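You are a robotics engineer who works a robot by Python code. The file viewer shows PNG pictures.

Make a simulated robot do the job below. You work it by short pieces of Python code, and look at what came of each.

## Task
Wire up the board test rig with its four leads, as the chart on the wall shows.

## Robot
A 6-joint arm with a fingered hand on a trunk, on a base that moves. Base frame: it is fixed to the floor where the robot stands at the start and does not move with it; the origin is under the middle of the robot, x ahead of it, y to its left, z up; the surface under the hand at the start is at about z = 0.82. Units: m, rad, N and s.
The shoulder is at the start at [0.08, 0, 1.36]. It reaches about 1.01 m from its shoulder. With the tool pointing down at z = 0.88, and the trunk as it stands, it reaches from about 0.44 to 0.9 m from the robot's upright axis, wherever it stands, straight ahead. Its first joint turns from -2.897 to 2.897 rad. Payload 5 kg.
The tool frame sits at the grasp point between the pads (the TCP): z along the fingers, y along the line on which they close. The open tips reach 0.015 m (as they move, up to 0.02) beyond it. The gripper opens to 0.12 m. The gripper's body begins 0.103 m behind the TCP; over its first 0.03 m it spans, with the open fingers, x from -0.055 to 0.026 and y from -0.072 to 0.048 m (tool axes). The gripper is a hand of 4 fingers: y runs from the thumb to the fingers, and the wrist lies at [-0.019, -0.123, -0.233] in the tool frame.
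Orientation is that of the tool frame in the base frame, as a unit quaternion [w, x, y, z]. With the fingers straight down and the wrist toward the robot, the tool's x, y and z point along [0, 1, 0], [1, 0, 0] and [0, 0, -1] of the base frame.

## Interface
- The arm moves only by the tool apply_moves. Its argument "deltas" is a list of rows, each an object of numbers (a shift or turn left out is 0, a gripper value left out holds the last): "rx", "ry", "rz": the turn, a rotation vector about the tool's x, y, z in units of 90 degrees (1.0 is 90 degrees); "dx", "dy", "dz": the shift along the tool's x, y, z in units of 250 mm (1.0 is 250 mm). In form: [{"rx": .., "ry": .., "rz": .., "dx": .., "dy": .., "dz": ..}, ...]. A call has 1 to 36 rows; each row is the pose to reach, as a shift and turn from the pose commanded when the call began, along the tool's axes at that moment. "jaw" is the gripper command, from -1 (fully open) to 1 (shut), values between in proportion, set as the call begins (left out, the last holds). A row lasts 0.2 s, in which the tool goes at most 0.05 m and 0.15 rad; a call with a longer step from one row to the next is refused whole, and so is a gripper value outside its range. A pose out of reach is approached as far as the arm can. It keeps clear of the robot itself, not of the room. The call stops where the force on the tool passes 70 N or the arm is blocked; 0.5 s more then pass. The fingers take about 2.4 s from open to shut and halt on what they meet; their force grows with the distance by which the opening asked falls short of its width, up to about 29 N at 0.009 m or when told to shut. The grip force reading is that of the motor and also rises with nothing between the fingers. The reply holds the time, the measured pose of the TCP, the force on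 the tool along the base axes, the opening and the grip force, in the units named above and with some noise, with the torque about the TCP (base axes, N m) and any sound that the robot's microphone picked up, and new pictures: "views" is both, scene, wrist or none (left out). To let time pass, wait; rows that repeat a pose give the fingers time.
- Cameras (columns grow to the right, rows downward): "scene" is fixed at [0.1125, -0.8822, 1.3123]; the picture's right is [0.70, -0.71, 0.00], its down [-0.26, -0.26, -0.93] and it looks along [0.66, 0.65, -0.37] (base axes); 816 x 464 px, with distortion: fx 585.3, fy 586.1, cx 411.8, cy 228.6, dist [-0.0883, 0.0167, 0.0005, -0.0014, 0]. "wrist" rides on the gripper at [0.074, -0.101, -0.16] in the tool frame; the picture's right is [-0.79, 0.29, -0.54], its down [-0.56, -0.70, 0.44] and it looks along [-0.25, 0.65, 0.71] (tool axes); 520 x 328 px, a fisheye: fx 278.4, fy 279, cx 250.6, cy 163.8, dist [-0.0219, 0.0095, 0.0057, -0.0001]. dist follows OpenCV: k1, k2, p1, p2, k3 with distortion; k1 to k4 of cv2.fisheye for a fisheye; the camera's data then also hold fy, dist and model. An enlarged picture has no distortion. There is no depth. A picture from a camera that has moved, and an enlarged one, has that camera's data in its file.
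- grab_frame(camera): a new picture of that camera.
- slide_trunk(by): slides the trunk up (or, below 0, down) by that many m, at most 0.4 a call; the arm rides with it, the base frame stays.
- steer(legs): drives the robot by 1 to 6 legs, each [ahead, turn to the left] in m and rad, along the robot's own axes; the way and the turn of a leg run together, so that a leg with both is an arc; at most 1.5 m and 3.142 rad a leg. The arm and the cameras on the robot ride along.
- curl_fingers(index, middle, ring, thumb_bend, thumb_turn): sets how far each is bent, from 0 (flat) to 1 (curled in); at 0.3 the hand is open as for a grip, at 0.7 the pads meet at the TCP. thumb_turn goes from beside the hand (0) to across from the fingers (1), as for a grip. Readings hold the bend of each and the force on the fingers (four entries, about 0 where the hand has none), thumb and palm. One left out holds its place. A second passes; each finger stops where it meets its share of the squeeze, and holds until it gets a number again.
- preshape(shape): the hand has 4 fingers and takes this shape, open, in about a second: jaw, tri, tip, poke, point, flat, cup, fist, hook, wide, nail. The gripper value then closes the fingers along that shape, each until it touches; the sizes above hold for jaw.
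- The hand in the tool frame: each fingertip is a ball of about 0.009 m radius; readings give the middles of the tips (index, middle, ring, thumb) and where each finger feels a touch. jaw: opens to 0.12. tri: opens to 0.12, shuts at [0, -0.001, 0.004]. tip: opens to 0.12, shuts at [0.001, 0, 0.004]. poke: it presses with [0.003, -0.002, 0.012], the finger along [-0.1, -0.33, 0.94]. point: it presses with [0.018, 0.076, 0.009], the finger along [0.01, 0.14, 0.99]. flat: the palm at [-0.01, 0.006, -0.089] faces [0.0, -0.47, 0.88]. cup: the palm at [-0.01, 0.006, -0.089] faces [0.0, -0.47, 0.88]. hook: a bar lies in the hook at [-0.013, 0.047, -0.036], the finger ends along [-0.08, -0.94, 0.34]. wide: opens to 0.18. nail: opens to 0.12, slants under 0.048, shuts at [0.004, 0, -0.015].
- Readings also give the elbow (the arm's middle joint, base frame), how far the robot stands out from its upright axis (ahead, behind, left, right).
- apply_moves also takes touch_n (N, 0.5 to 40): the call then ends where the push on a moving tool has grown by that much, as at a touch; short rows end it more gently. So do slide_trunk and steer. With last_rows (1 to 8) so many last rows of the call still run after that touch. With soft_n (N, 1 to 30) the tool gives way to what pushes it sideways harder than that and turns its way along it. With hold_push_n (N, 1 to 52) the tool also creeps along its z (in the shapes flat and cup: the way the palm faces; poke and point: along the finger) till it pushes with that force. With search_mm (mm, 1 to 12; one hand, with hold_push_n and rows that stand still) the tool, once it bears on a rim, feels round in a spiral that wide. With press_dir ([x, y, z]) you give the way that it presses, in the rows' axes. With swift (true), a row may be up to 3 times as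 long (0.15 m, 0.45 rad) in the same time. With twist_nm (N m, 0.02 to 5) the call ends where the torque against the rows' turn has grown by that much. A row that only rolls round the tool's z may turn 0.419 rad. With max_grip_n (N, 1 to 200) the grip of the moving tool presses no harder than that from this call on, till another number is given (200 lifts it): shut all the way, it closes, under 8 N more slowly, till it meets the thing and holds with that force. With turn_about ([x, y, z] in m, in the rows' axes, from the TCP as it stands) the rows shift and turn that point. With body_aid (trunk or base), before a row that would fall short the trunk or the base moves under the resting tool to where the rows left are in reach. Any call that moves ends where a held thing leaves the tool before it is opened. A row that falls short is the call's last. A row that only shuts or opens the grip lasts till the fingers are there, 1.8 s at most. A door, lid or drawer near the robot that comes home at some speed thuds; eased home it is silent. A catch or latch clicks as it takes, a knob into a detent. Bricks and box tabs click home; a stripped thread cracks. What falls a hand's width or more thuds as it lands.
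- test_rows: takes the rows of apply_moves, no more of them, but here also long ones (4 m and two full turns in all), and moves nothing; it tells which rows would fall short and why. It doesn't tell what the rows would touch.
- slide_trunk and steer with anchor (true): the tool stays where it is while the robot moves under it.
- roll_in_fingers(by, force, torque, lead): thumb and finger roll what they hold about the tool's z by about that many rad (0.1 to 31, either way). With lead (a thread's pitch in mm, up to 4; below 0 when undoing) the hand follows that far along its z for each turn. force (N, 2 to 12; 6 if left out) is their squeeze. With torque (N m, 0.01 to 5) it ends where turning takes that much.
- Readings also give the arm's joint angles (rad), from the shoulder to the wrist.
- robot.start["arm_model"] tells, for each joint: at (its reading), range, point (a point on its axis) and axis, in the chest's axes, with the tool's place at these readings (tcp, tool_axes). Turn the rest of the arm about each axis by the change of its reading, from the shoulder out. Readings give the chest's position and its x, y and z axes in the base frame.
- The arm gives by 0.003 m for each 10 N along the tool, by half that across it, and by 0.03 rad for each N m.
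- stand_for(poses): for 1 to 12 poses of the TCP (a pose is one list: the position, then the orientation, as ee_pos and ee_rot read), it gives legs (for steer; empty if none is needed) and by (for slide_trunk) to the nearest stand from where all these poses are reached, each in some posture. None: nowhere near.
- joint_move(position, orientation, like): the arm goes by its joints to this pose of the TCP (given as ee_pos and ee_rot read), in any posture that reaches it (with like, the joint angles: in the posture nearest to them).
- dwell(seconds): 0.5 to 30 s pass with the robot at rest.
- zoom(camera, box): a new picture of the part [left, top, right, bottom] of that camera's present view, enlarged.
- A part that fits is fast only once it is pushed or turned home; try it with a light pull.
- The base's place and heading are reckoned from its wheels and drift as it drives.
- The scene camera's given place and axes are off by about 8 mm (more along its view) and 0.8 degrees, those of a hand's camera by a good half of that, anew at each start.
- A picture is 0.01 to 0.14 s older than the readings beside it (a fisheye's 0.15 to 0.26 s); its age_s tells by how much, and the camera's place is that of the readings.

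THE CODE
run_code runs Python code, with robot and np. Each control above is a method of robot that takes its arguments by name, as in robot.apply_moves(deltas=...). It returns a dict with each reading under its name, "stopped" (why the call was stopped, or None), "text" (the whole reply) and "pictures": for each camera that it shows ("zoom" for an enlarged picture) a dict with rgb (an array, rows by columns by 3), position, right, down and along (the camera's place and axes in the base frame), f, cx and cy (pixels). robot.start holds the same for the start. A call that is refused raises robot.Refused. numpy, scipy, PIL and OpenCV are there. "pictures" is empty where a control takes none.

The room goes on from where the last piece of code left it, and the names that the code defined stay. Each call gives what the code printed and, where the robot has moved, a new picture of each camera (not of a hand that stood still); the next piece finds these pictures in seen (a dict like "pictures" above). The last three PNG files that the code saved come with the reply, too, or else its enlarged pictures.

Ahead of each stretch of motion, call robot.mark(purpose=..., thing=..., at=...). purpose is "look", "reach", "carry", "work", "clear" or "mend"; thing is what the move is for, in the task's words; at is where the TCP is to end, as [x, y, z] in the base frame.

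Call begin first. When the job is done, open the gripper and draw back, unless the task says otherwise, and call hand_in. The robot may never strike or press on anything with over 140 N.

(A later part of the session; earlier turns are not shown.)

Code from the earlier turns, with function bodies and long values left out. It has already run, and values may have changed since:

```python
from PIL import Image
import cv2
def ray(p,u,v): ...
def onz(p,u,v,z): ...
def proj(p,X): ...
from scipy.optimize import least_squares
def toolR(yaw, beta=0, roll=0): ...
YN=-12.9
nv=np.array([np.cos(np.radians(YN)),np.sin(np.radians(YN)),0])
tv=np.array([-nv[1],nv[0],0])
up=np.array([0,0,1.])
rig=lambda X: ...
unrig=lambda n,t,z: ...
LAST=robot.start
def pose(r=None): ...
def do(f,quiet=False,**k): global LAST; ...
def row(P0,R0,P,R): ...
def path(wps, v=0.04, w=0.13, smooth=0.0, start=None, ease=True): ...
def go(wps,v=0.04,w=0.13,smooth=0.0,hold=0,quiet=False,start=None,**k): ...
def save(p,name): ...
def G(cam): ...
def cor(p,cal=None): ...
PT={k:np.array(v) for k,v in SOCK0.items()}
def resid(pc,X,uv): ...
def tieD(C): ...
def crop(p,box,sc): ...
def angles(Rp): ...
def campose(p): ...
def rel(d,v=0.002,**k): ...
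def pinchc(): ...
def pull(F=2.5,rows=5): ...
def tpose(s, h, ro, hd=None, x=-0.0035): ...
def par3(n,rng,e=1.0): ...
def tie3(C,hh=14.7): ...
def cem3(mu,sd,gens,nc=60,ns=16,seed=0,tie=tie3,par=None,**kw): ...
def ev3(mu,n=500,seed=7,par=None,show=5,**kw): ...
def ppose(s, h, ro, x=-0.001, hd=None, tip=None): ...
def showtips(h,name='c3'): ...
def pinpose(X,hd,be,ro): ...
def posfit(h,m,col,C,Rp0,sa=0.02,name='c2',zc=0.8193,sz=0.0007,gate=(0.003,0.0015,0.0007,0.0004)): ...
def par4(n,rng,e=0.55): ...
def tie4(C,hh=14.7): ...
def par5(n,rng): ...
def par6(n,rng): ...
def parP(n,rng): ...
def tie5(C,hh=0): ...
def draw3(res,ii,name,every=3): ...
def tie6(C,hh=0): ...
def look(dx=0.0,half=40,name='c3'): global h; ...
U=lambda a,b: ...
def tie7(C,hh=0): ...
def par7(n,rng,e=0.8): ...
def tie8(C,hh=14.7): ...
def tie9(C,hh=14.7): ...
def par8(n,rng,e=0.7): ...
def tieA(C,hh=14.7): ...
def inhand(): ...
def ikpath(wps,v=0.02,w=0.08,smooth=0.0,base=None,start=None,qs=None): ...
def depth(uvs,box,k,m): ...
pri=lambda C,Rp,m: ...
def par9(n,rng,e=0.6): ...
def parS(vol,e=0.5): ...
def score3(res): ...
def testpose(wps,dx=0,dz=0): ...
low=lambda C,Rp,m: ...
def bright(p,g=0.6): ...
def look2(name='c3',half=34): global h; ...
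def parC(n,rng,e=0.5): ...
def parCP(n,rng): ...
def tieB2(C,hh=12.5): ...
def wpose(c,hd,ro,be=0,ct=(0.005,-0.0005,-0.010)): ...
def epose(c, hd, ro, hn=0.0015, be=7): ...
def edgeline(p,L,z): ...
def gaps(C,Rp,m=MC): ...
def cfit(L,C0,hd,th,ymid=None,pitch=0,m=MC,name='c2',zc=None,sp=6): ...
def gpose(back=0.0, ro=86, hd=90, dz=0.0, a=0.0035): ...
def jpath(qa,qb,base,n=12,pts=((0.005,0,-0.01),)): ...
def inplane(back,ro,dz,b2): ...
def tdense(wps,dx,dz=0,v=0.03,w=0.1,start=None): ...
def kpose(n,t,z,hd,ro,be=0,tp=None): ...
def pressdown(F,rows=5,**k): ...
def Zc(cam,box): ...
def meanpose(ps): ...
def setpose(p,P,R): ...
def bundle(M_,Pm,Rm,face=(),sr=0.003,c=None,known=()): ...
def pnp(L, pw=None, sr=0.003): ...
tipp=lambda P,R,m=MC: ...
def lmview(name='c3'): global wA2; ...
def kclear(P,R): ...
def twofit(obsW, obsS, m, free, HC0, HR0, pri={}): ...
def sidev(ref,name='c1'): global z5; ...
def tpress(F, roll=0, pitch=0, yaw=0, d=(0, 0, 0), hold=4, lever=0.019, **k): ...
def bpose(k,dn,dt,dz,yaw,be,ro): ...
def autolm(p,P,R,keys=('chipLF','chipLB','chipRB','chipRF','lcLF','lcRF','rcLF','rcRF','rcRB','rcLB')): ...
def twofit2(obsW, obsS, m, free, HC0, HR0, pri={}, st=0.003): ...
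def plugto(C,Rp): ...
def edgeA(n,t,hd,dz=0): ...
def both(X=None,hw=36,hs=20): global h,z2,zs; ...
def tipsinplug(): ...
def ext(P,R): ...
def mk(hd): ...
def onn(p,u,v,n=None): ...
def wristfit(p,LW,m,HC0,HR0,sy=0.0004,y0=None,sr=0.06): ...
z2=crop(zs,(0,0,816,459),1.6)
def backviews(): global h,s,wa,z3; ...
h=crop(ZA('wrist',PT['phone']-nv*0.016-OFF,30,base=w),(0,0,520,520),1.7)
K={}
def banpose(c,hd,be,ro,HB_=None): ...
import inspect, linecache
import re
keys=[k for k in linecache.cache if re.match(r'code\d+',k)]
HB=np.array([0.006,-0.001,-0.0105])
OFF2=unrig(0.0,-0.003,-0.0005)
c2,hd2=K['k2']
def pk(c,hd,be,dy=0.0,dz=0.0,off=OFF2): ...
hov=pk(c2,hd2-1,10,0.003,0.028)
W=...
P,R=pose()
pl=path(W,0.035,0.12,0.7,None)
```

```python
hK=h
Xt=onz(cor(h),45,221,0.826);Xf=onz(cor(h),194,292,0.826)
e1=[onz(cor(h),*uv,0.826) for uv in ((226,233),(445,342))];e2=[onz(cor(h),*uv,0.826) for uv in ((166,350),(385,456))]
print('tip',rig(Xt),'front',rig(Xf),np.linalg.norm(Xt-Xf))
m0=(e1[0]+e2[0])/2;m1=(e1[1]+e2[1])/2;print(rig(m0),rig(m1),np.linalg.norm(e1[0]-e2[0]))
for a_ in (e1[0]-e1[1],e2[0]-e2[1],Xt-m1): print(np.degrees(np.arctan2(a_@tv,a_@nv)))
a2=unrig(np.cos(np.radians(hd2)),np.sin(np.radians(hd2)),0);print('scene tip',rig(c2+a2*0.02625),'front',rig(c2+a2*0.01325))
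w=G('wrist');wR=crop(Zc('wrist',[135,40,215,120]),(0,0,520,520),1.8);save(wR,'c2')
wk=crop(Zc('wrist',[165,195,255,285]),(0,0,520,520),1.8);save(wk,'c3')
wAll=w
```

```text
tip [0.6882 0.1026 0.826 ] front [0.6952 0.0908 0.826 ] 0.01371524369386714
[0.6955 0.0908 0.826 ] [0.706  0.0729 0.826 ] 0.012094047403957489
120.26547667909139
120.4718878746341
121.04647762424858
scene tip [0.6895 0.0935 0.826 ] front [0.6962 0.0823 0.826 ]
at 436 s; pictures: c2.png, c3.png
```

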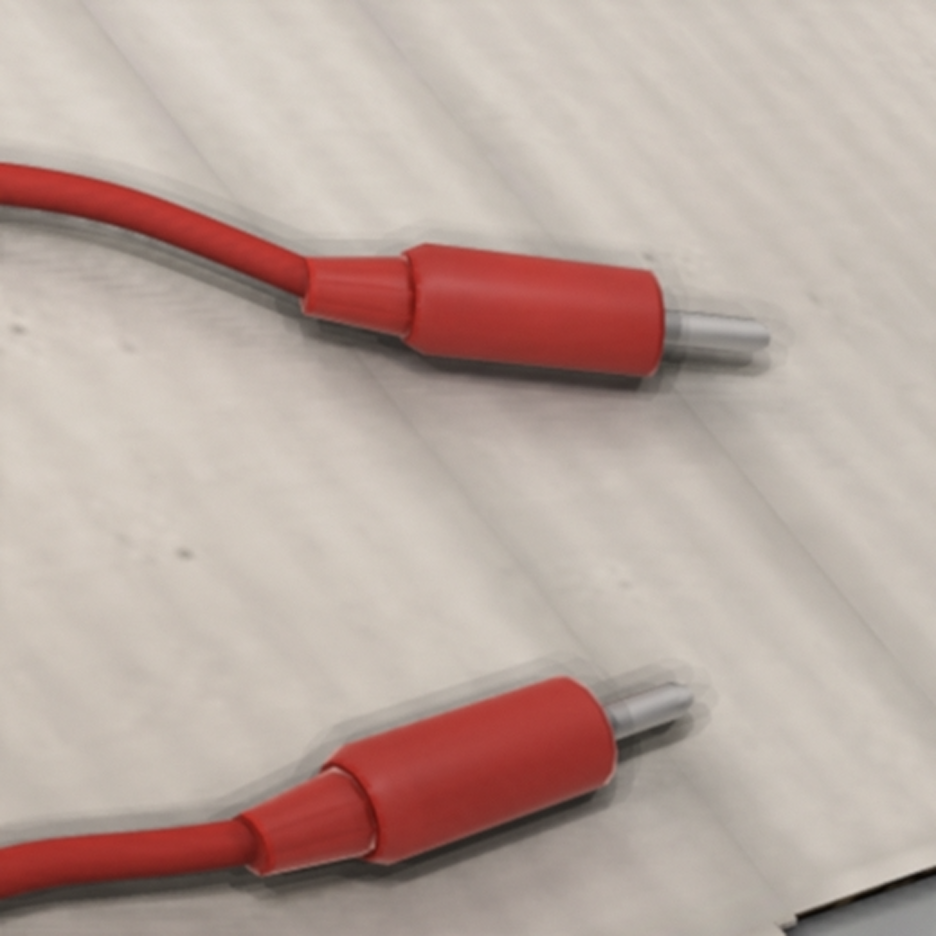

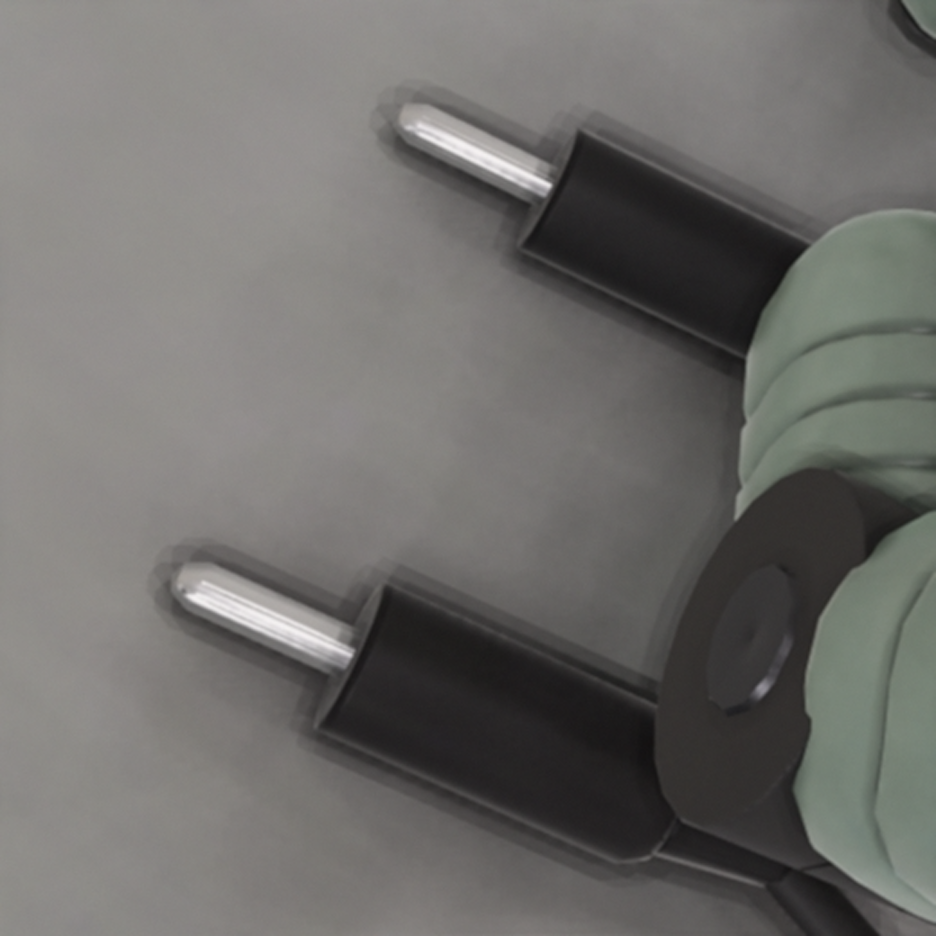

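```python
def circ(im,pc,X,r,col):
    u,v=proj(pc,X);d=np.linalg.norm(X-pc['position']);cv2.circle(im,(int(round(u)),int(round(v))),int(round(pc['f']*r/d)),col,1)
P,R=pose();ft=np.array(LAST['fingertips']);im=z2['rgb'].copy();pc=cor(z2)
for off,col in ((unrig(0.001,-0.0085,0),(255,255,0)),(unrig(0,-0.003,0),(255,0,0))):
    for i in (0,3): circ(im,pc,P+off+R@ft[i],0.009,col)
Image.fromarray(im).save('c1.png')
im=hK['rgb'].copy()
for i in (0,3): circ(im,cor(hK),P+R@ft[i],0.009,(255,255,0))
Image.fromarray(im).save('c3.png')
def banm(p,tip,fa,fb,ra,rb,z):
    pc=cor(p);T=onz(pc,*tip,z);F=(onz(pc,*fa,z)+onz(pc,*fb,z))/2;Rr=(onz(pc,*ra,z)+onz(pc,*rb,z))/2
    a_=T-Rr;a_/=np.linalg.norm(a_);hd=np.degrees(np.arctan2(a_@tv,a_@nv));c=F-a_*0.01325
    print('tip',rig(T),'front',rig(F),'centre',rig(c),'hd %.1f'%hd,'tip-front %.4f'%np.linalg.norm(T-F),'dia %.4f'%np.linalg.norm(onz(pc,*fa,z)-onz(pc,*fb,z)));return c,hd
KW={}
KW['k2']=banm(wk,(398,116),(581,129),(519,247),(808,240),(745,358),0.826)
KW['k1']=banm(wk,(171,579),(384,585),(316,727),(655,707),(612,861),0.826)
KW['r2']=banm(wR,(770,334),(652,270),(650,376),(428,243),(422,353),0.8285)
KW['r1']=banm(wR,(694,692),(568,677),(606,782),(345,745),(386,863),0.8285)
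```

```text
tip [0.6884 0.1026 0.826 ] front [0.6955 0.091  0.826 ] centre [0.7024 0.0796 0.826 ] hd 120.9 tip-front 0.0137 dia 0.0120
tip [0.6538 0.0825 0.826 ] front [0.6611 0.0707 0.826 ] centre [0.668  0.0594 0.826 ] hd 121.1 tip-front 0.0138 dia 0.0108
tip [0.7871 0.2406 0.8285] front [0.7744 0.2451 0.8285] centre [0.7619 0.2496 0.8285] hd -19.9 tip-front 0.0135 dia 0.0177
tip [0.7473 0.1982 0.8285] front [0.7344 0.1974 0.8285] centre [0.7212 0.1967 0.8285] hd 3.2 tip-front 0.0129 dia 0.0131
at 436 s; pictures: c1.png, c3.png
```

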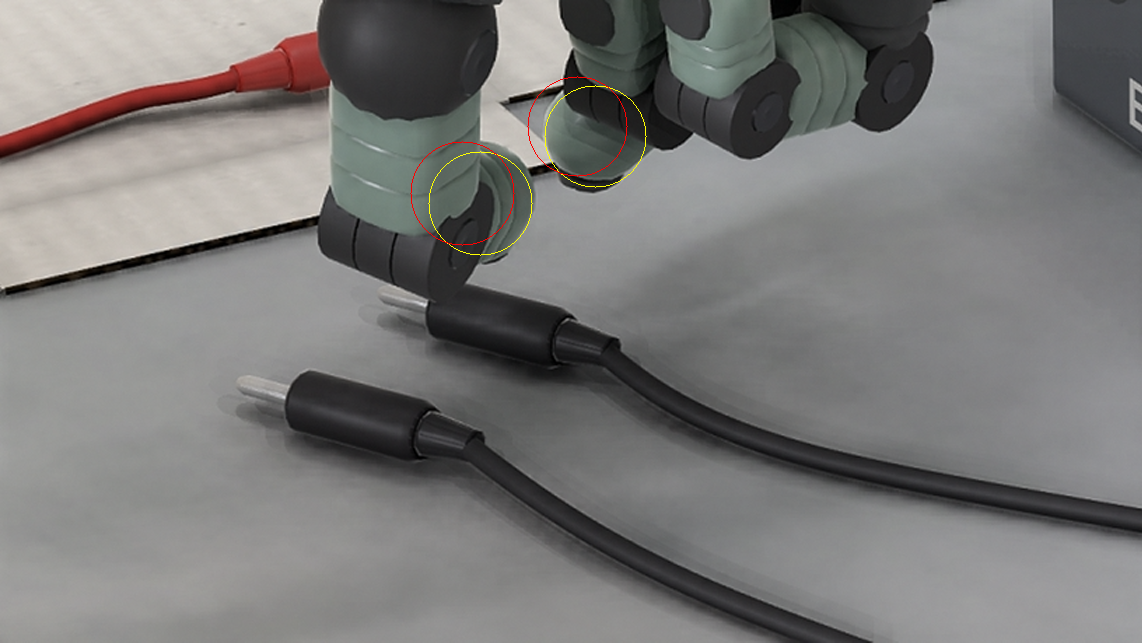

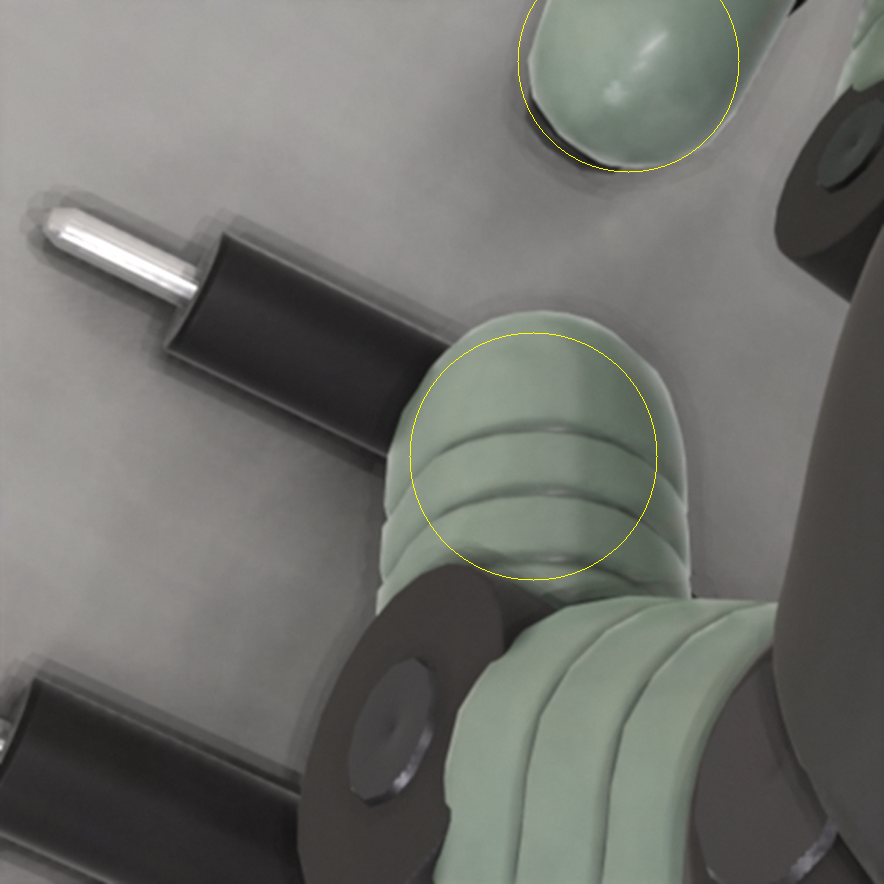

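```python
OFFK=unrig(0.0005,-0.0086,0)
P,R=pose()
def f(x):
    return np.r_[resid(cor(z2),P+OFFK+R@np.array([x[0]-x[3],x[1],x[2]]),(463,245)),resid(cor(hK),P+R@np.array([x[0]+x[3],x[1],x[2]]),(392,730))]
s_=least_squares(f,[0.002,-0.04,-0.021,0.012],x_scale=0.001);print(s_.x,s_.fun)
kx=s_.x
im=z2['rgb'].copy();im2=hK['rgb'].copy()
for a_ in np.linspace(0,2*np.pi,40):
    for sg in (-1,1):
        X=np.array([kx[0]+sg*(kx[3]-0.001),kx[1]+0.010*np.cos(a_),kx[2]+0.010*np.sin(a_)])
        u,v=proj(cor(z2),P+OFFK+R@X);cv2.circle(im,(int(u),int(v)),1,(255,255,0),-1)
        u,v=proj(cor(hK),P+R@X);cv2.circle(im2,(int(u),int(v)),2,(255,255,0),-1)
Image.fromarray(im).save('c1.png');Image.fromarray(im2).save('c3.png')
```

```text
[-0.0008 -0.0449 -0.0259  0.0116] [-0.  0.  0. -0.]
at 436 s; pictures: c1.png, c3.png
```

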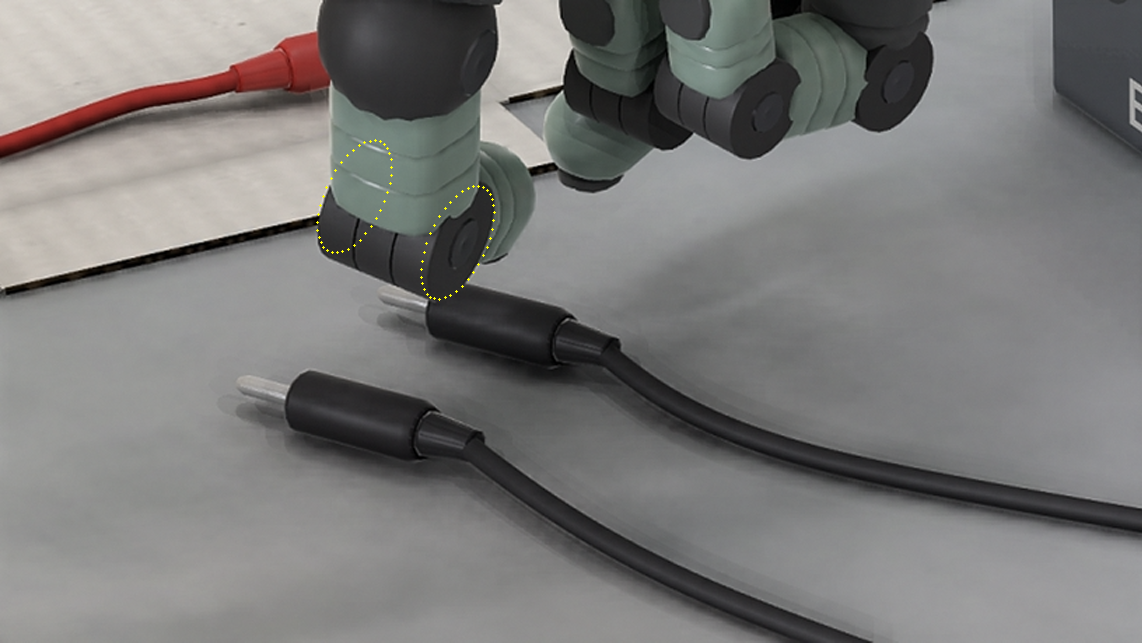

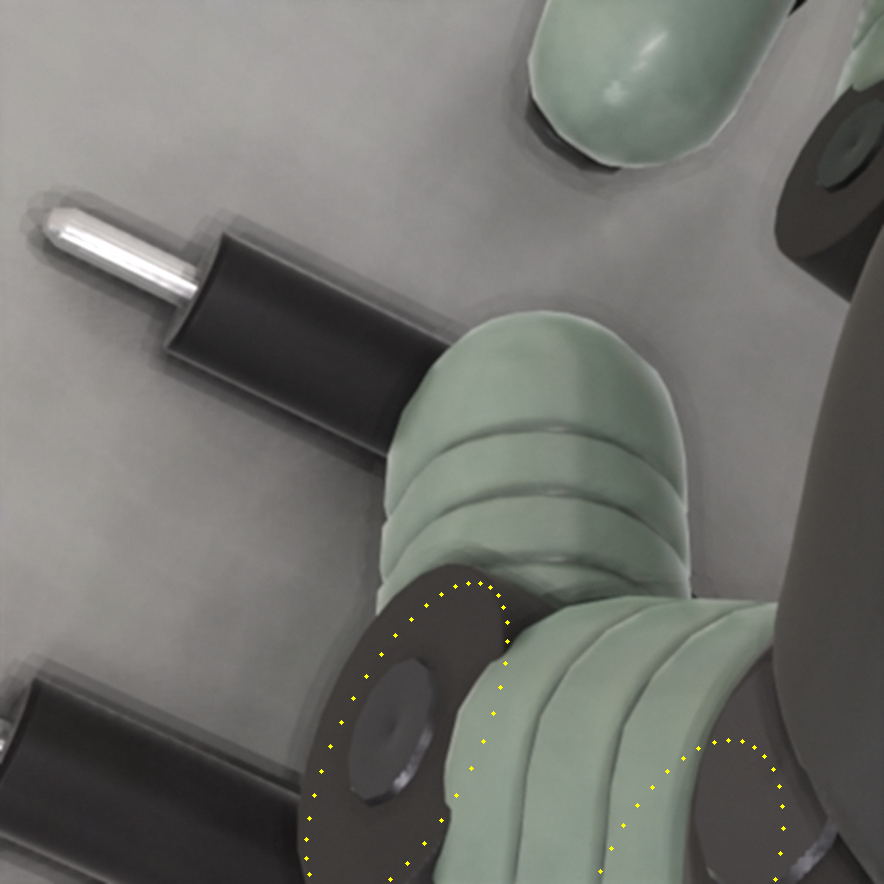

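```python
def capres(pc,Pt,x,sg,uv):
    o,d=ray(pc,*uv);o=R.T@(o-Pt);d=R.T@d;xx=x[0]+sg*x[3];X=o+d*(xx-o[0])/d[0];return np.hypot(X[1]-x[1],X[2]-x[2])-x[4]
def f(x):
    o=list(resid(cor(z2),P+OFFK+R@np.array([x[0]-x[3]-0.001,x[1],x[2]]),(463,245)))+list(resid(cor(hK),P+R@np.array([x[0]+x[3]+0.001,x[1],x[2]]),(392,730)))
    o+=[capres(cor(hK),P,x,1,uv) for uv in ((455,565),(500,610),(300,820),(330,700),(380,615))]
    o+=[capres(cor(z2),P+OFFK,x,-1,uv) for uv in ((440,302),(494,215),(428,275))]+[capres(cor(z2),P+OFFK,x,1,uv) for uv in ((318,240),(325,260))]
    return np.r_[o,(x[0]-0.002)*0.2]
s_=least_squares(f,[0.002,-0.04,-0.021,0.012,0.011],x_scale=0.001);print(s_.x.round(4),(s_.fun*1000).round(1));kx=s_.x
c2w=KW['k2'][0];c1w=KW['k1'][0];RK=toolR(YN+120.5,10,0);aK=unrig(np.cos(np.radians(120.5)),np.sin(np.radians(120.5)),0);yK=RK[:,1]
TB=np.array([0.0027,-0.0186,-0.0163])
def thumbpose(ax,lat,hh):  # thumb ball centre: ax ahead of the body centre, lat beside k2's axis, nails hh over the bench
    X=c2w+aK*ax+yK*lat;X[2]=0.8200+0.0108+hh;return X-RK@TB,RK
def gaps(Pp):
    kn=Pp+RK@kx[:3];tb=Pp+RK@TB;low=kn[2]-0.012*np.sin(np.radians(10))
    return np.array([np.hypot((kn-c1w)@yK,low-0.826)-kx[4]-0.006,np.hypot((tb-c2w)@yK,tb[2]-0.826)-0.0165]).round(4)
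for lat,hh in ((-0.0135,0.007),(-0.012,0.006),(-0.009,0.005),(-0.006,0.003),(-0.002,0.0),(0,0)): print(lat,hh,gaps(thumbpose(-0.005,lat,hh)[0]),rig(thumbpose(-0.005,lat,hh)[0]))
```

```text
[-0.0003 -0.0437 -0.0247  0.0108  0.0101] [ 0.4  0.5 -0.8 -1.  -0.   0.4 -0.6  0.2  0.7 -0.1 -0.8 -1.3  0.3  1.2 -0.5]
-0.0135 0.007 [0.0014 0.0014] [0.7092 0.078  0.8213]
-0.012 0.006 [ 0.0006 -0.0004] [0.7105 0.0788 0.8203]
-0.009 0.005 [ 0.0004 -0.0032] [0.7131 0.0803 0.8193]
-0.006 0.003 [-0.     -0.0067] [0.7157 0.0818 0.8173]
-0.002 0.0 [ 0.0004 -0.0113] [0.7191 0.0839 0.8143]
0 0 [ 0.002  -0.0117] [0.7208 0.0849 0.8143]
at 436 s; pictures: none, as the robot has not moved
```

```python
w1=thumbpose(-0.0045,-0.0138,0.0075);w2=thumbpose(0.000,-0.008,0.0055);w3=thumbpose(0.0035,-0.0005,0.0015)
r=go([w1],v=0.008,touch_n=2.0)
if not r['stopped']:
    r=go([w2,w3],v=0.003,touch_n=2.5,start=w1,hold=1)
both(c2w+yK*0.006,46,24)
```

```text
t 437.8 stop None rig [0.7073 0.078  0.8213] F(rig) [ 0.8 -0.6  0.2] M [0.01, -0.01, 0.01] open 0.0169 grip 0.0 q [0.44, 0.148, 0.0, 1.868, 0.539, -1.588, -0.559]
   > joints allow a turn about the tool's z of: [1.745, -1.047]
t 439.8 stop None rig [0.716  0.0918 0.816 ] F(rig) [-0.1  0.2 -0.1] M [-0.03, 0.02, -0.02] open 0.0167 grip 0.1 q [0.403, 0.154, 0.0, 1.843, 0.525, -1.555, -0.541]
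   > joints allow a turn about the tool's z of: [1.745, -1.047]
[[0.0042, 0.0178, -0.014], [0.0027, -0.0186, -0.0163]] [0.0, 0.0, 0.1, 0.1, 0.0, 0.0] None
at 440 s; pictures: scene, wrist, c3.png, c1.png
```

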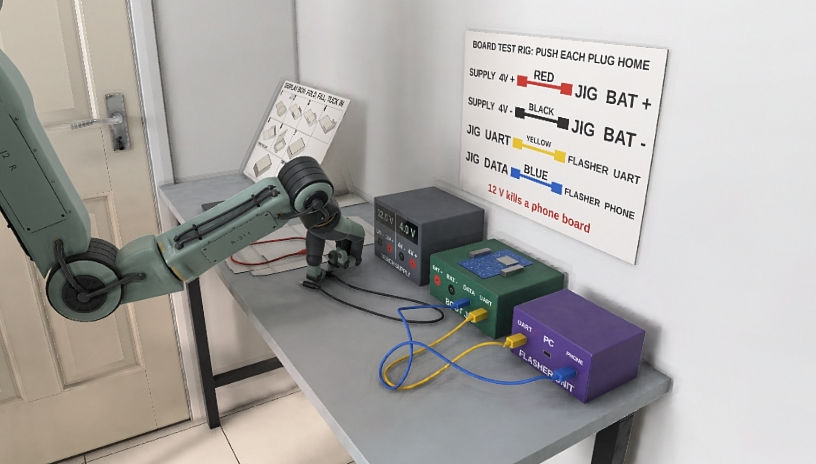

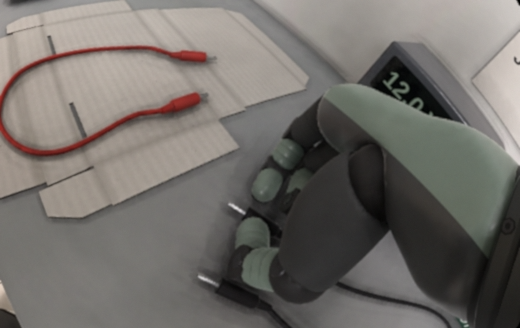

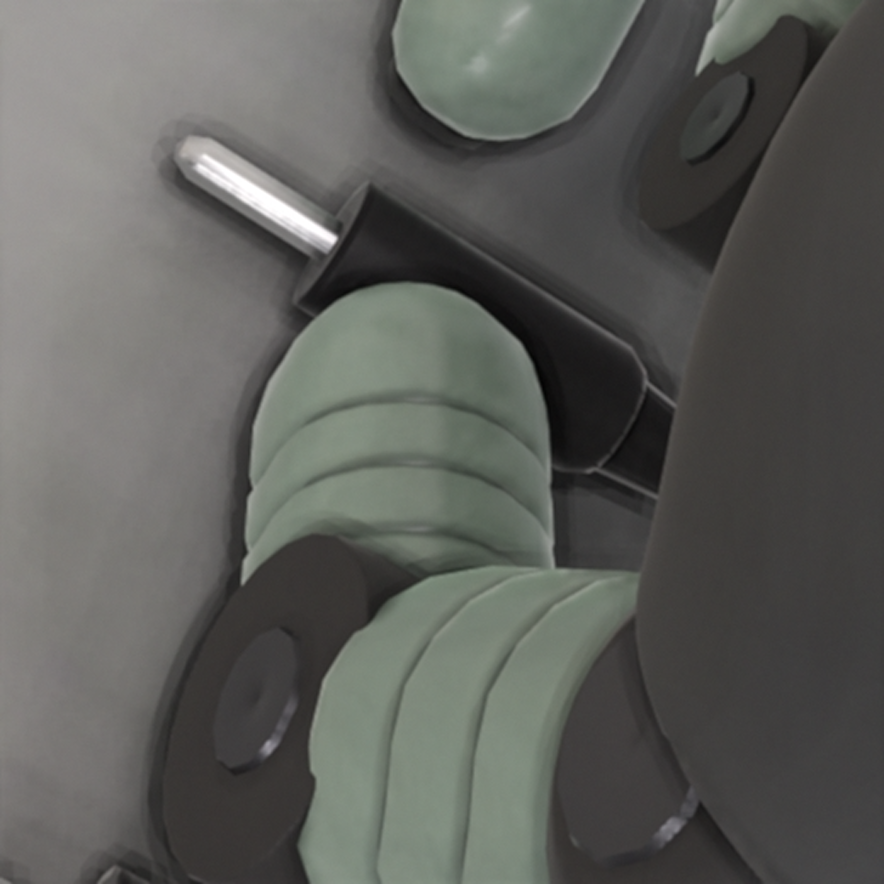

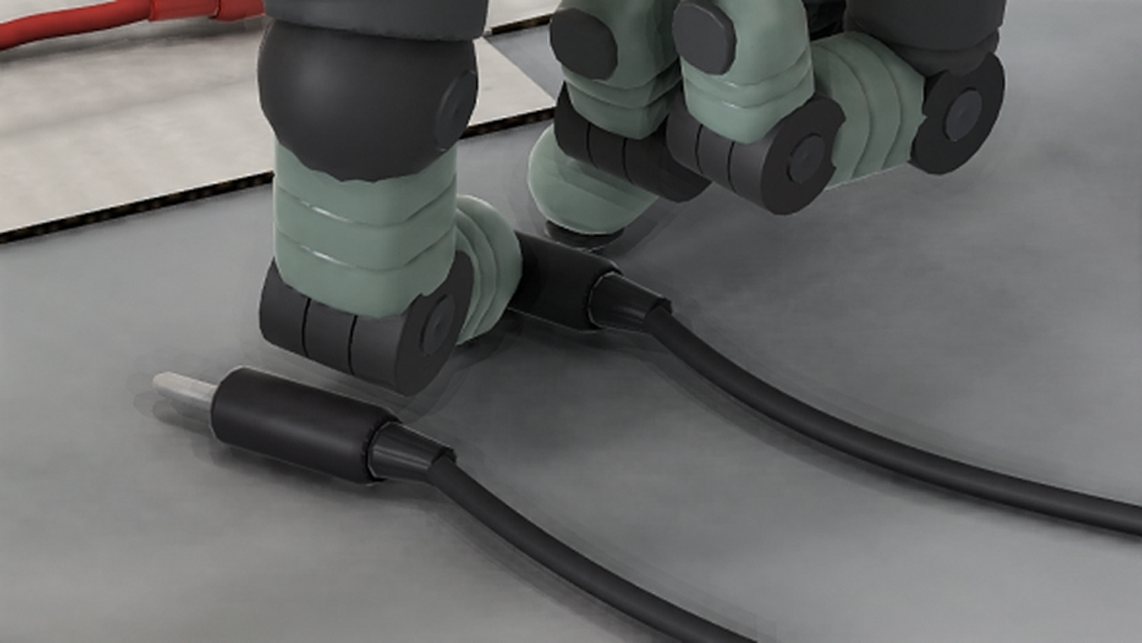

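```python
c_,hd_=banm(h,(175,150),(369,183),(295,306),(634,345),(556,468),0.826)
Pw,Rw=campose(h);print(Rw.T@(c_-Pw)*1000,angles(Rw))
ft=np.array(LAST['fingertips']);P,R=pose()
a_=unrig(np.cos(np.radians(hd_)),np.sin(np.radians(hd_)),0)
for i in (0,3): X=P+R@ft[i];print('ball ahead of centre %.1f lateral %.1f z %.4f'%((X-c_)@a_*1000,(X-c_)@np.cross(a_,up)*1000,X[2]))
```

```text
tip [0.703  0.1088 0.826 ] front [0.7093 0.0964 0.826 ] centre [0.7151 0.0844 0.826 ] hd 116.0 tip-front 0.0140 dia 0.0128
[ -3.4866  -5.5032 -11.9895] yaw(rig) 120.7 pitch 9.9 left side up 0.4
ball ahead of centre 9.3 lateral 21.5 z 0.8307
ball ahead of centre 4.5 lateral -14.7 z 0.8324
at 440 s; pictures: none, as the robot has not moved
```

```python
c2w=c_;R2=toolR(YN+114.5,10,0);y2=np.cross(a_,up)
X=c2w+a_*(-0.0035)+y2*(-0.0158);X[2]=0.8318
t1=(X-R2@TB,R2);print(rig(t1[0]),rig(pose()[0]))
mid=((pose()[0]*0.7+t1[0]*0.3)-y2*0.0006,toolR(YN+118.7,10,0))
r=go([mid,t1],v=0.004,w=0.04,touch_n=2.5)
r=pressdown(3,rows=4)
both(c2w,46,24)
```

```text
[0.7193 0.0822 0.8153] [0.716  0.0918 0.816 ]
t 441.2 stop None rig [0.718  0.0824 0.8145] F(rig) [-0.9  0.1  0.2] M [0.0, -0.04, -0.01] open 0.0167 grip 0.0 q [0.407, 0.141, 0.0, 1.859, 0.476, -1.524, -0.447]
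   > joints allow a turn about the tool's z of: [1.745, -1.222]
t 442.8 stop None rig [0.7183 0.0819 0.8143] F(rig) [-1.3  0.4  2.1] M [-0.03, 0.03, 0.01] open 0.0186 grip 0.2 q [0.408, 0.14, 0.0, 1.857, 0.476, -1.522, -0.45]
   > mean force: [-0.31, 0.16, 2.19]
   > touch: [-, -, -, [-0.0028, -0.0107, -0.0065]]
   > joints allow a turn about the tool's z of: [1.745, -1.222]
moved [ 0.3 -0.4 -0.2]
[[0.005, 0.0179, -0.0148], [0.004, -0.0177, -0.0173]] [0.0, 0.0, 0.0, 0.1, 1.8, 0.1] [None, None, None, [-0.0028, -0.0107, -0.0065]]
at 443 s; pictures: scene, wrist, c3.png, c1.png
```

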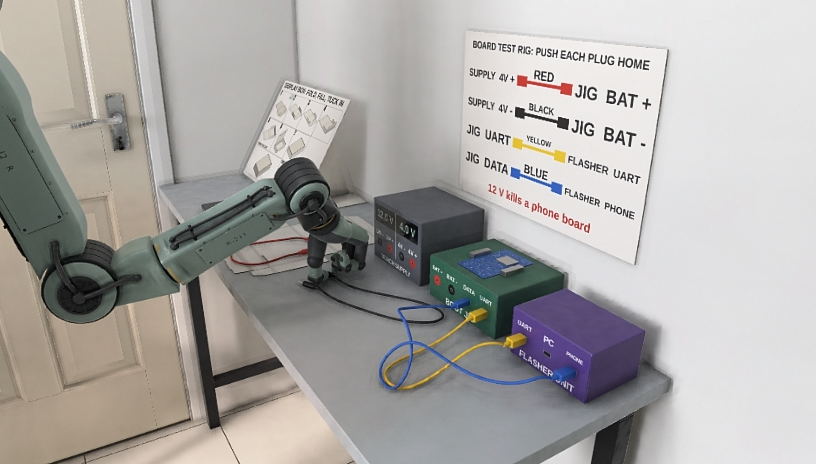

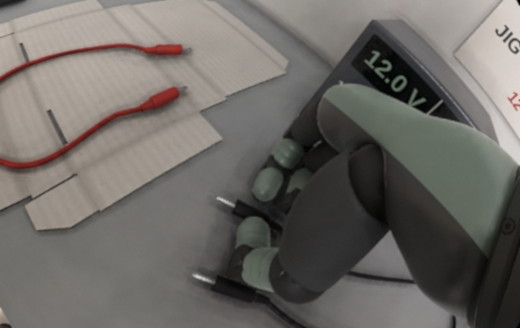

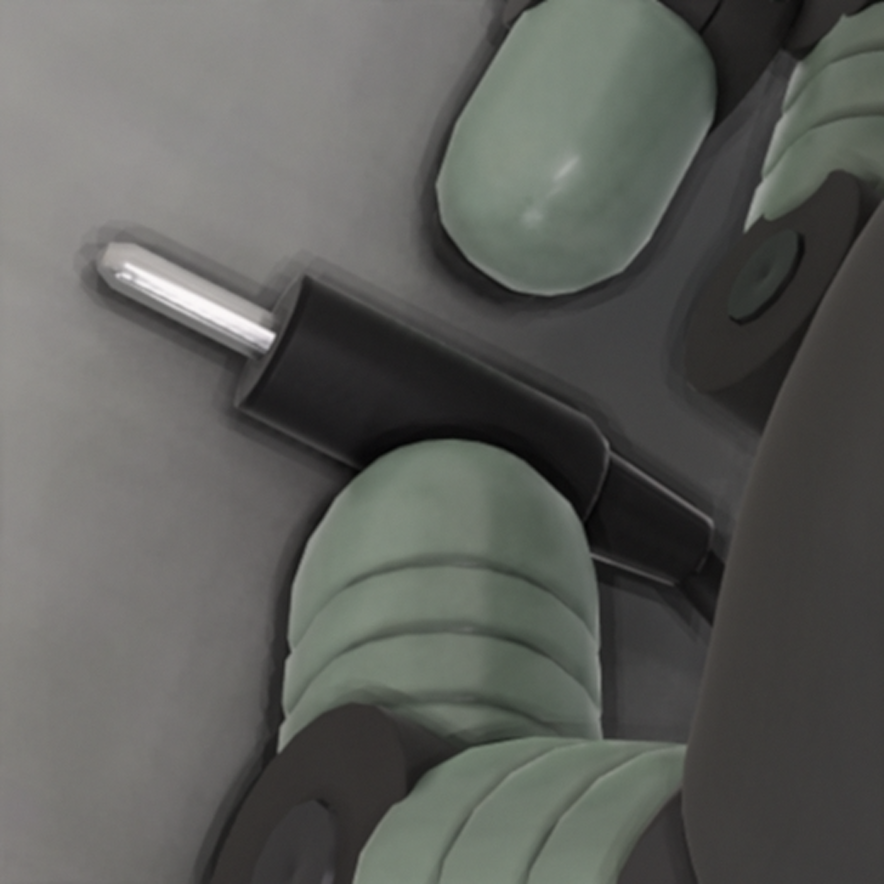

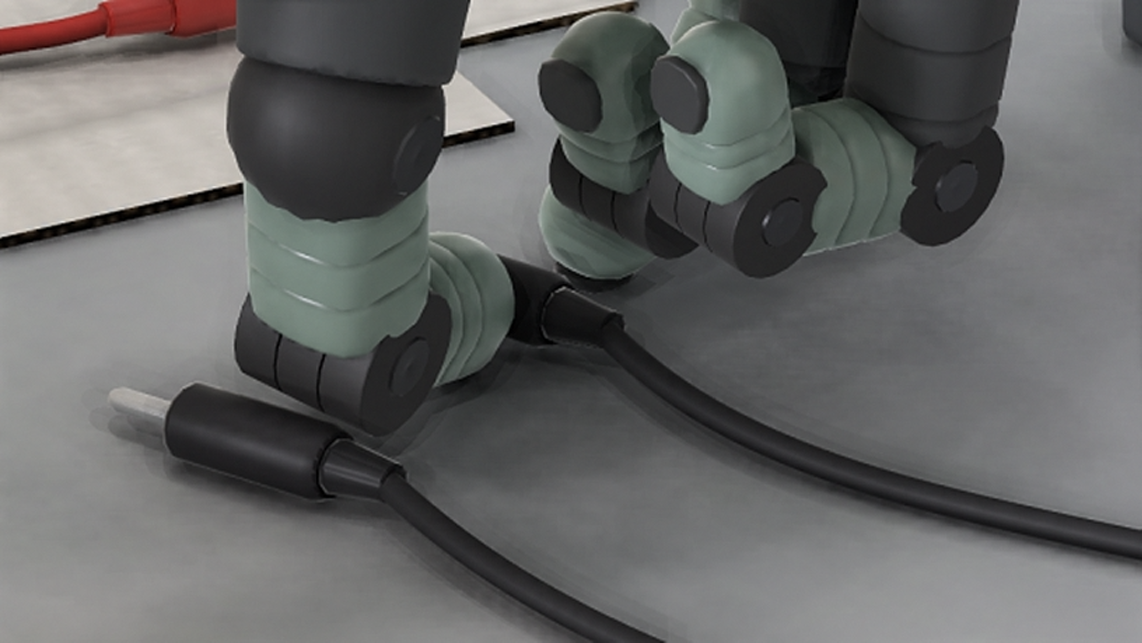

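```python
c_,hd_=banm(h,(96,258),(304,276),(234,404),(594,421),(358,470),0.826)
P,R=pose()
r=do(robot.apply_moves,deltas=[{}],jaw=1.0,max_grip_n=5,hold_push_n=3,press_dir=[float(x) for x in -R.T@up])
both(c2w,46,24)
```

```text
tip [0.7023 0.108  0.826 ] front [0.7085 0.0956 0.826 ] centre [0.7142 0.0836 0.826 ] hd 115.5 tip-front 0.0140 dia 0.0123
t 443.7 stop None rig [0.7186 0.0819 0.8142] F(rig) [ 0.4 -0.   3.3] M [0.03, -0.01, 0.0] open 0.0077 grip 2.7 q [0.408, 0.14, 0.0, 1.857, 0.478, -1.52, -0.452]
   > touch: [[0.0048, 0.008, -0.0102], -, -, [-0.0002, -0.006, -0.0117]]
   > joints allow a turn about the tool's z of: [1.745, -1.222]
[[0.0049, 0.0103, -0.0142], [0.0026, -0.0148, -0.0176]] [3.4, 0.0, 0.1, 0.1, 2.4, 0.0] [[0.0048, 0.008, -0.0102], None, None, [-0.0002, -0.006, -0.0117]]
at 444 s; pictures: scene, wrist, c3.png, c1.png
```

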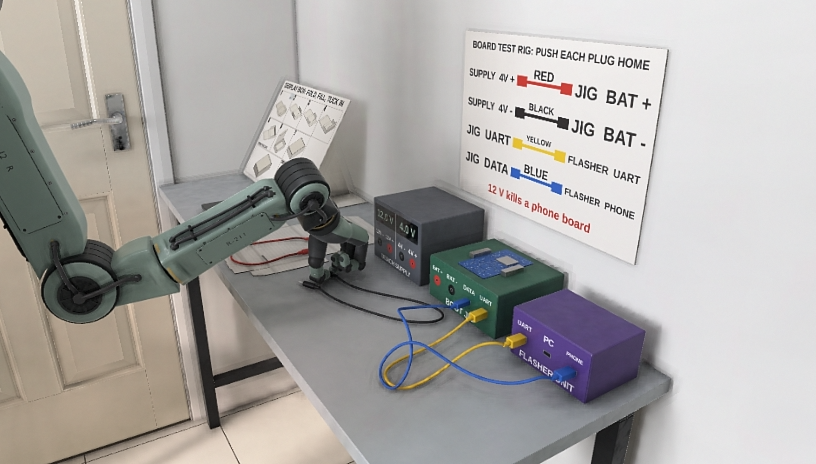

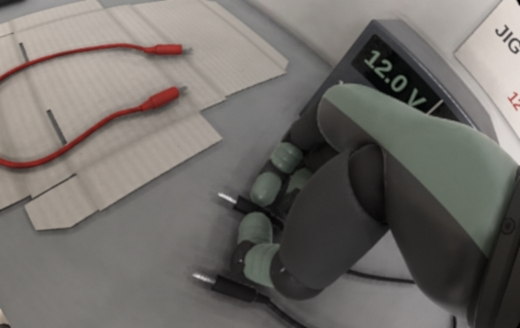

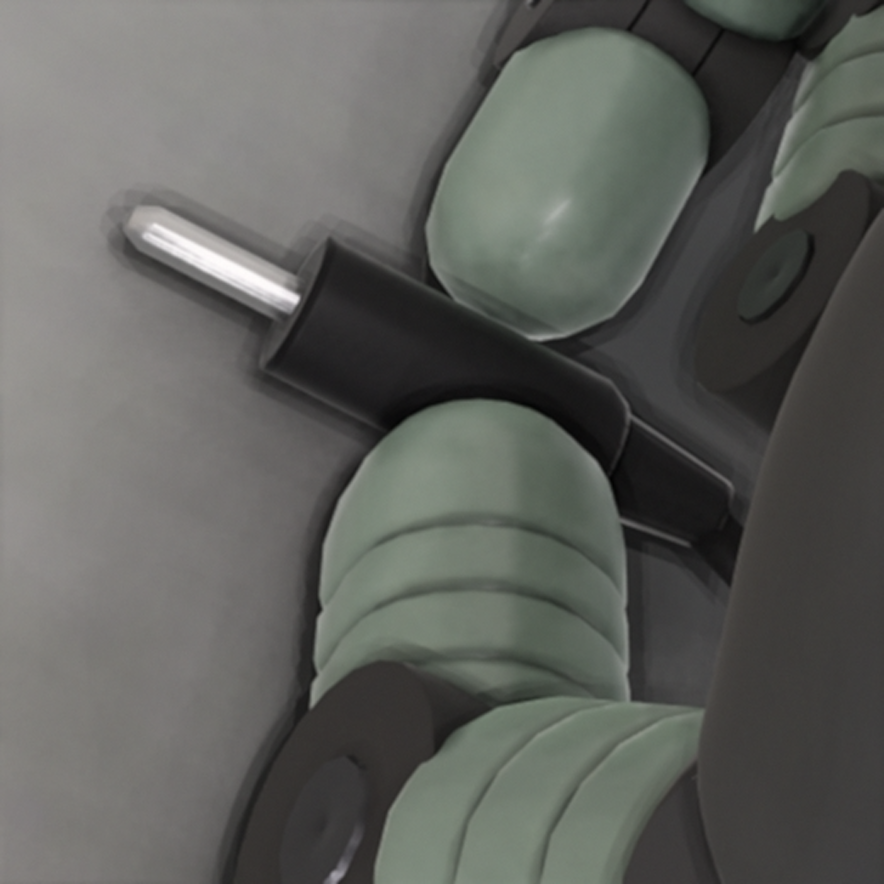

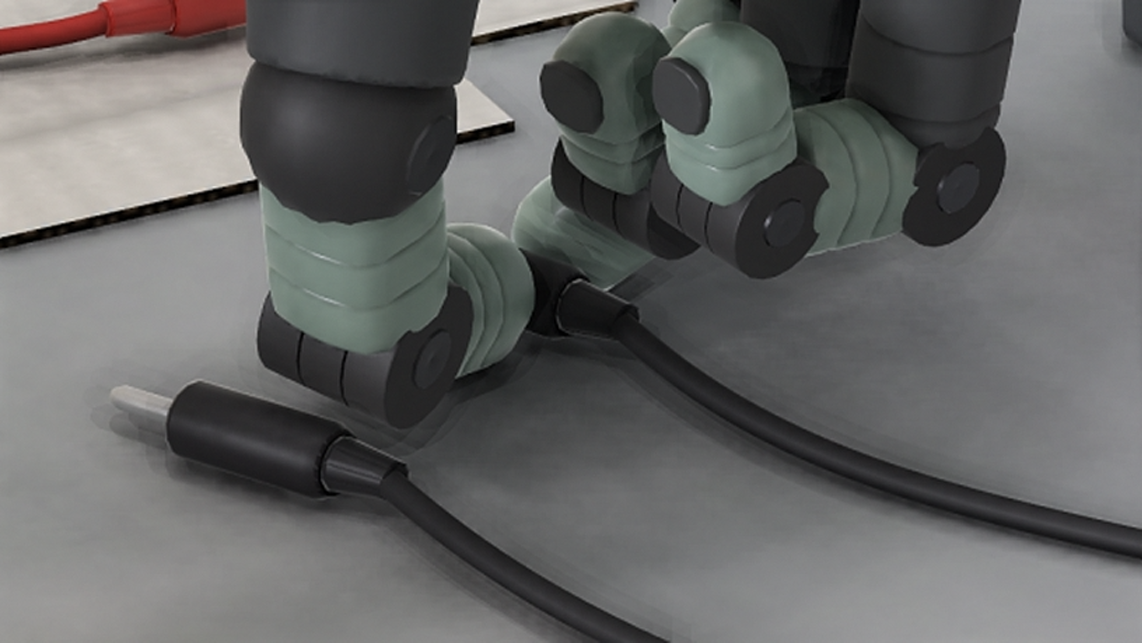

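```python
robot.mark(purpose='carry',thing='black lead, first plug to JIG BAT-',at=[float(x) for x in PT['batm']-nv*0.02])
r=rel(up*0.016,v=0.004,hold=1)
both(None,46,24)
```

```text
t 445.6 stop None rig [0.7189 0.0827 0.8275] F(rig) [0.3 0.6 0.3] M [0.02, -0.02, 0.0] open 0.0056 grip 4.8 q [0.408, 0.15, 0.0, 1.888, 0.476, -1.559, -0.431]
   > touch: [[0.0032, 0.0044, -0.0137], -, -, [0.0036, -0.0062, -0.0148]]
   > joints allow a turn about the tool's z of: [1.745, -1.222]
[[0.0051, 0.0104, -0.0151], [0.0026, -0.0148, -0.0176]] [3.2, 0.0, 0.0, 0.0, 3.2, 0.1] [[0.0032, 0.0044, -0.0137], None, None, [0.0036, -0.0062, -0.0148]]
at 446 s; pictures: scene, wrist, c3.png, c1.png
```

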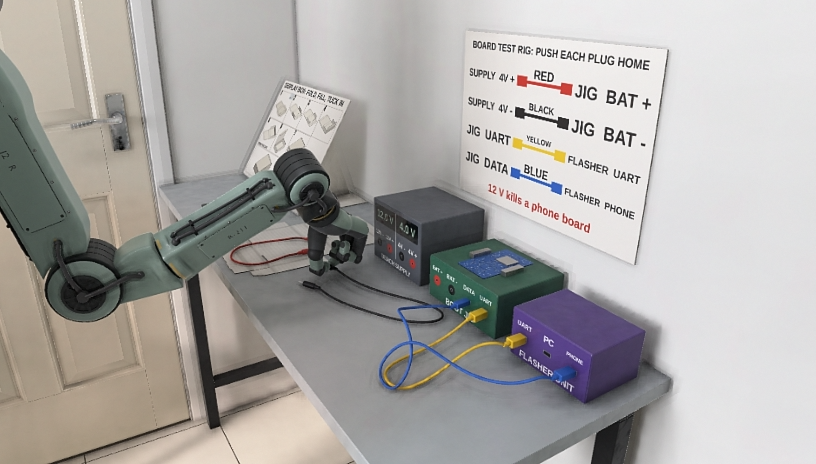

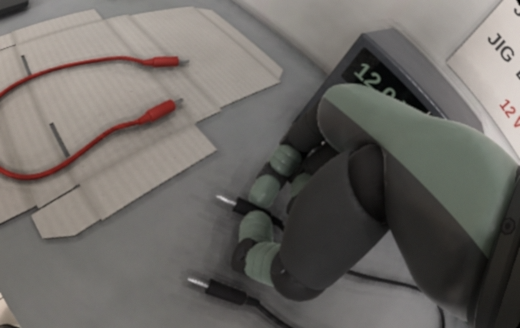

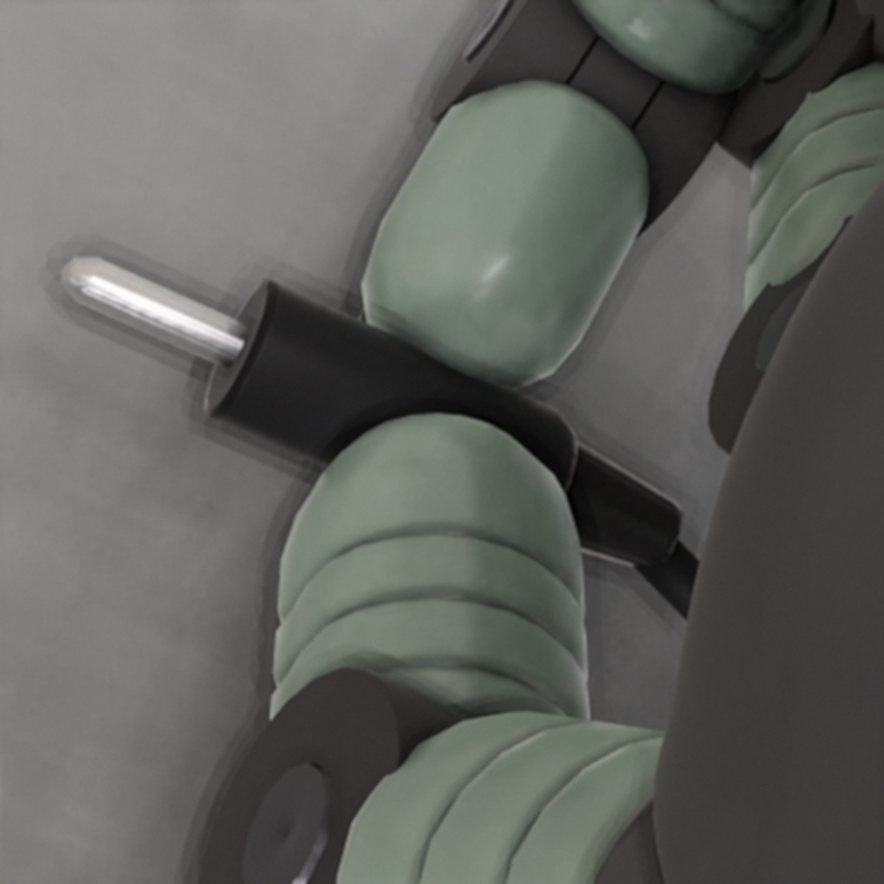

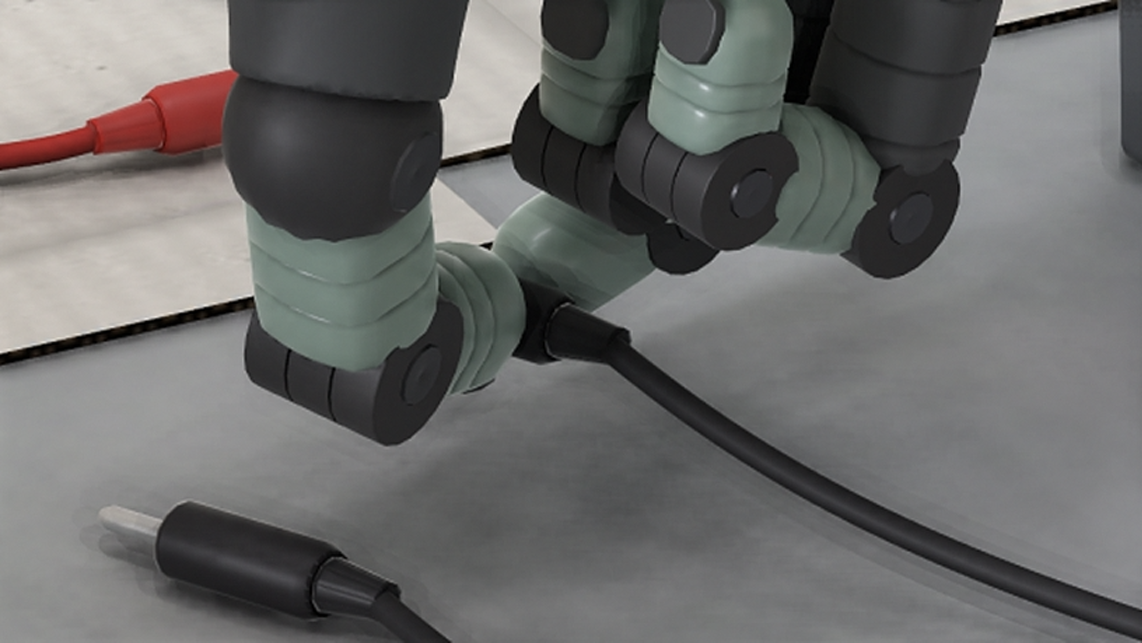

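```python
r=rel(up*0.004,v=0.002,hold=3,max_grip_n=12)
both(None,40,16)
```

```text
t 447.0 stop None rig [0.7188 0.0816 0.8313] F(rig) [-0.5  0.4  0. ] M [0.0, 0.0, -0.01] open 0.0031 grip 11.9 q [0.408, 0.154, 0.0, 1.895, 0.476, -1.567, -0.428]
   > mean force: [-0.08, -0.17, -0.16]
   > touch: [[0.0045, 0.0033, -0.013], -, -, [0.0044, -0.0062, -0.0139]]
   > joints allow a turn about the tool's z of: [1.571, -1.047]
[[0.0059, 0.0104, -0.0146], [0.002, -0.0127, -0.0169]] [9.7, 0.0, 0.0, 0.0, 9.3, 0.1] [[0.0045, 0.0033, -0.013], None, None, [0.0044, -0.0062, -0.0139]]
at 447 s; pictures: scene, wrist, c3.png, c1.png
```

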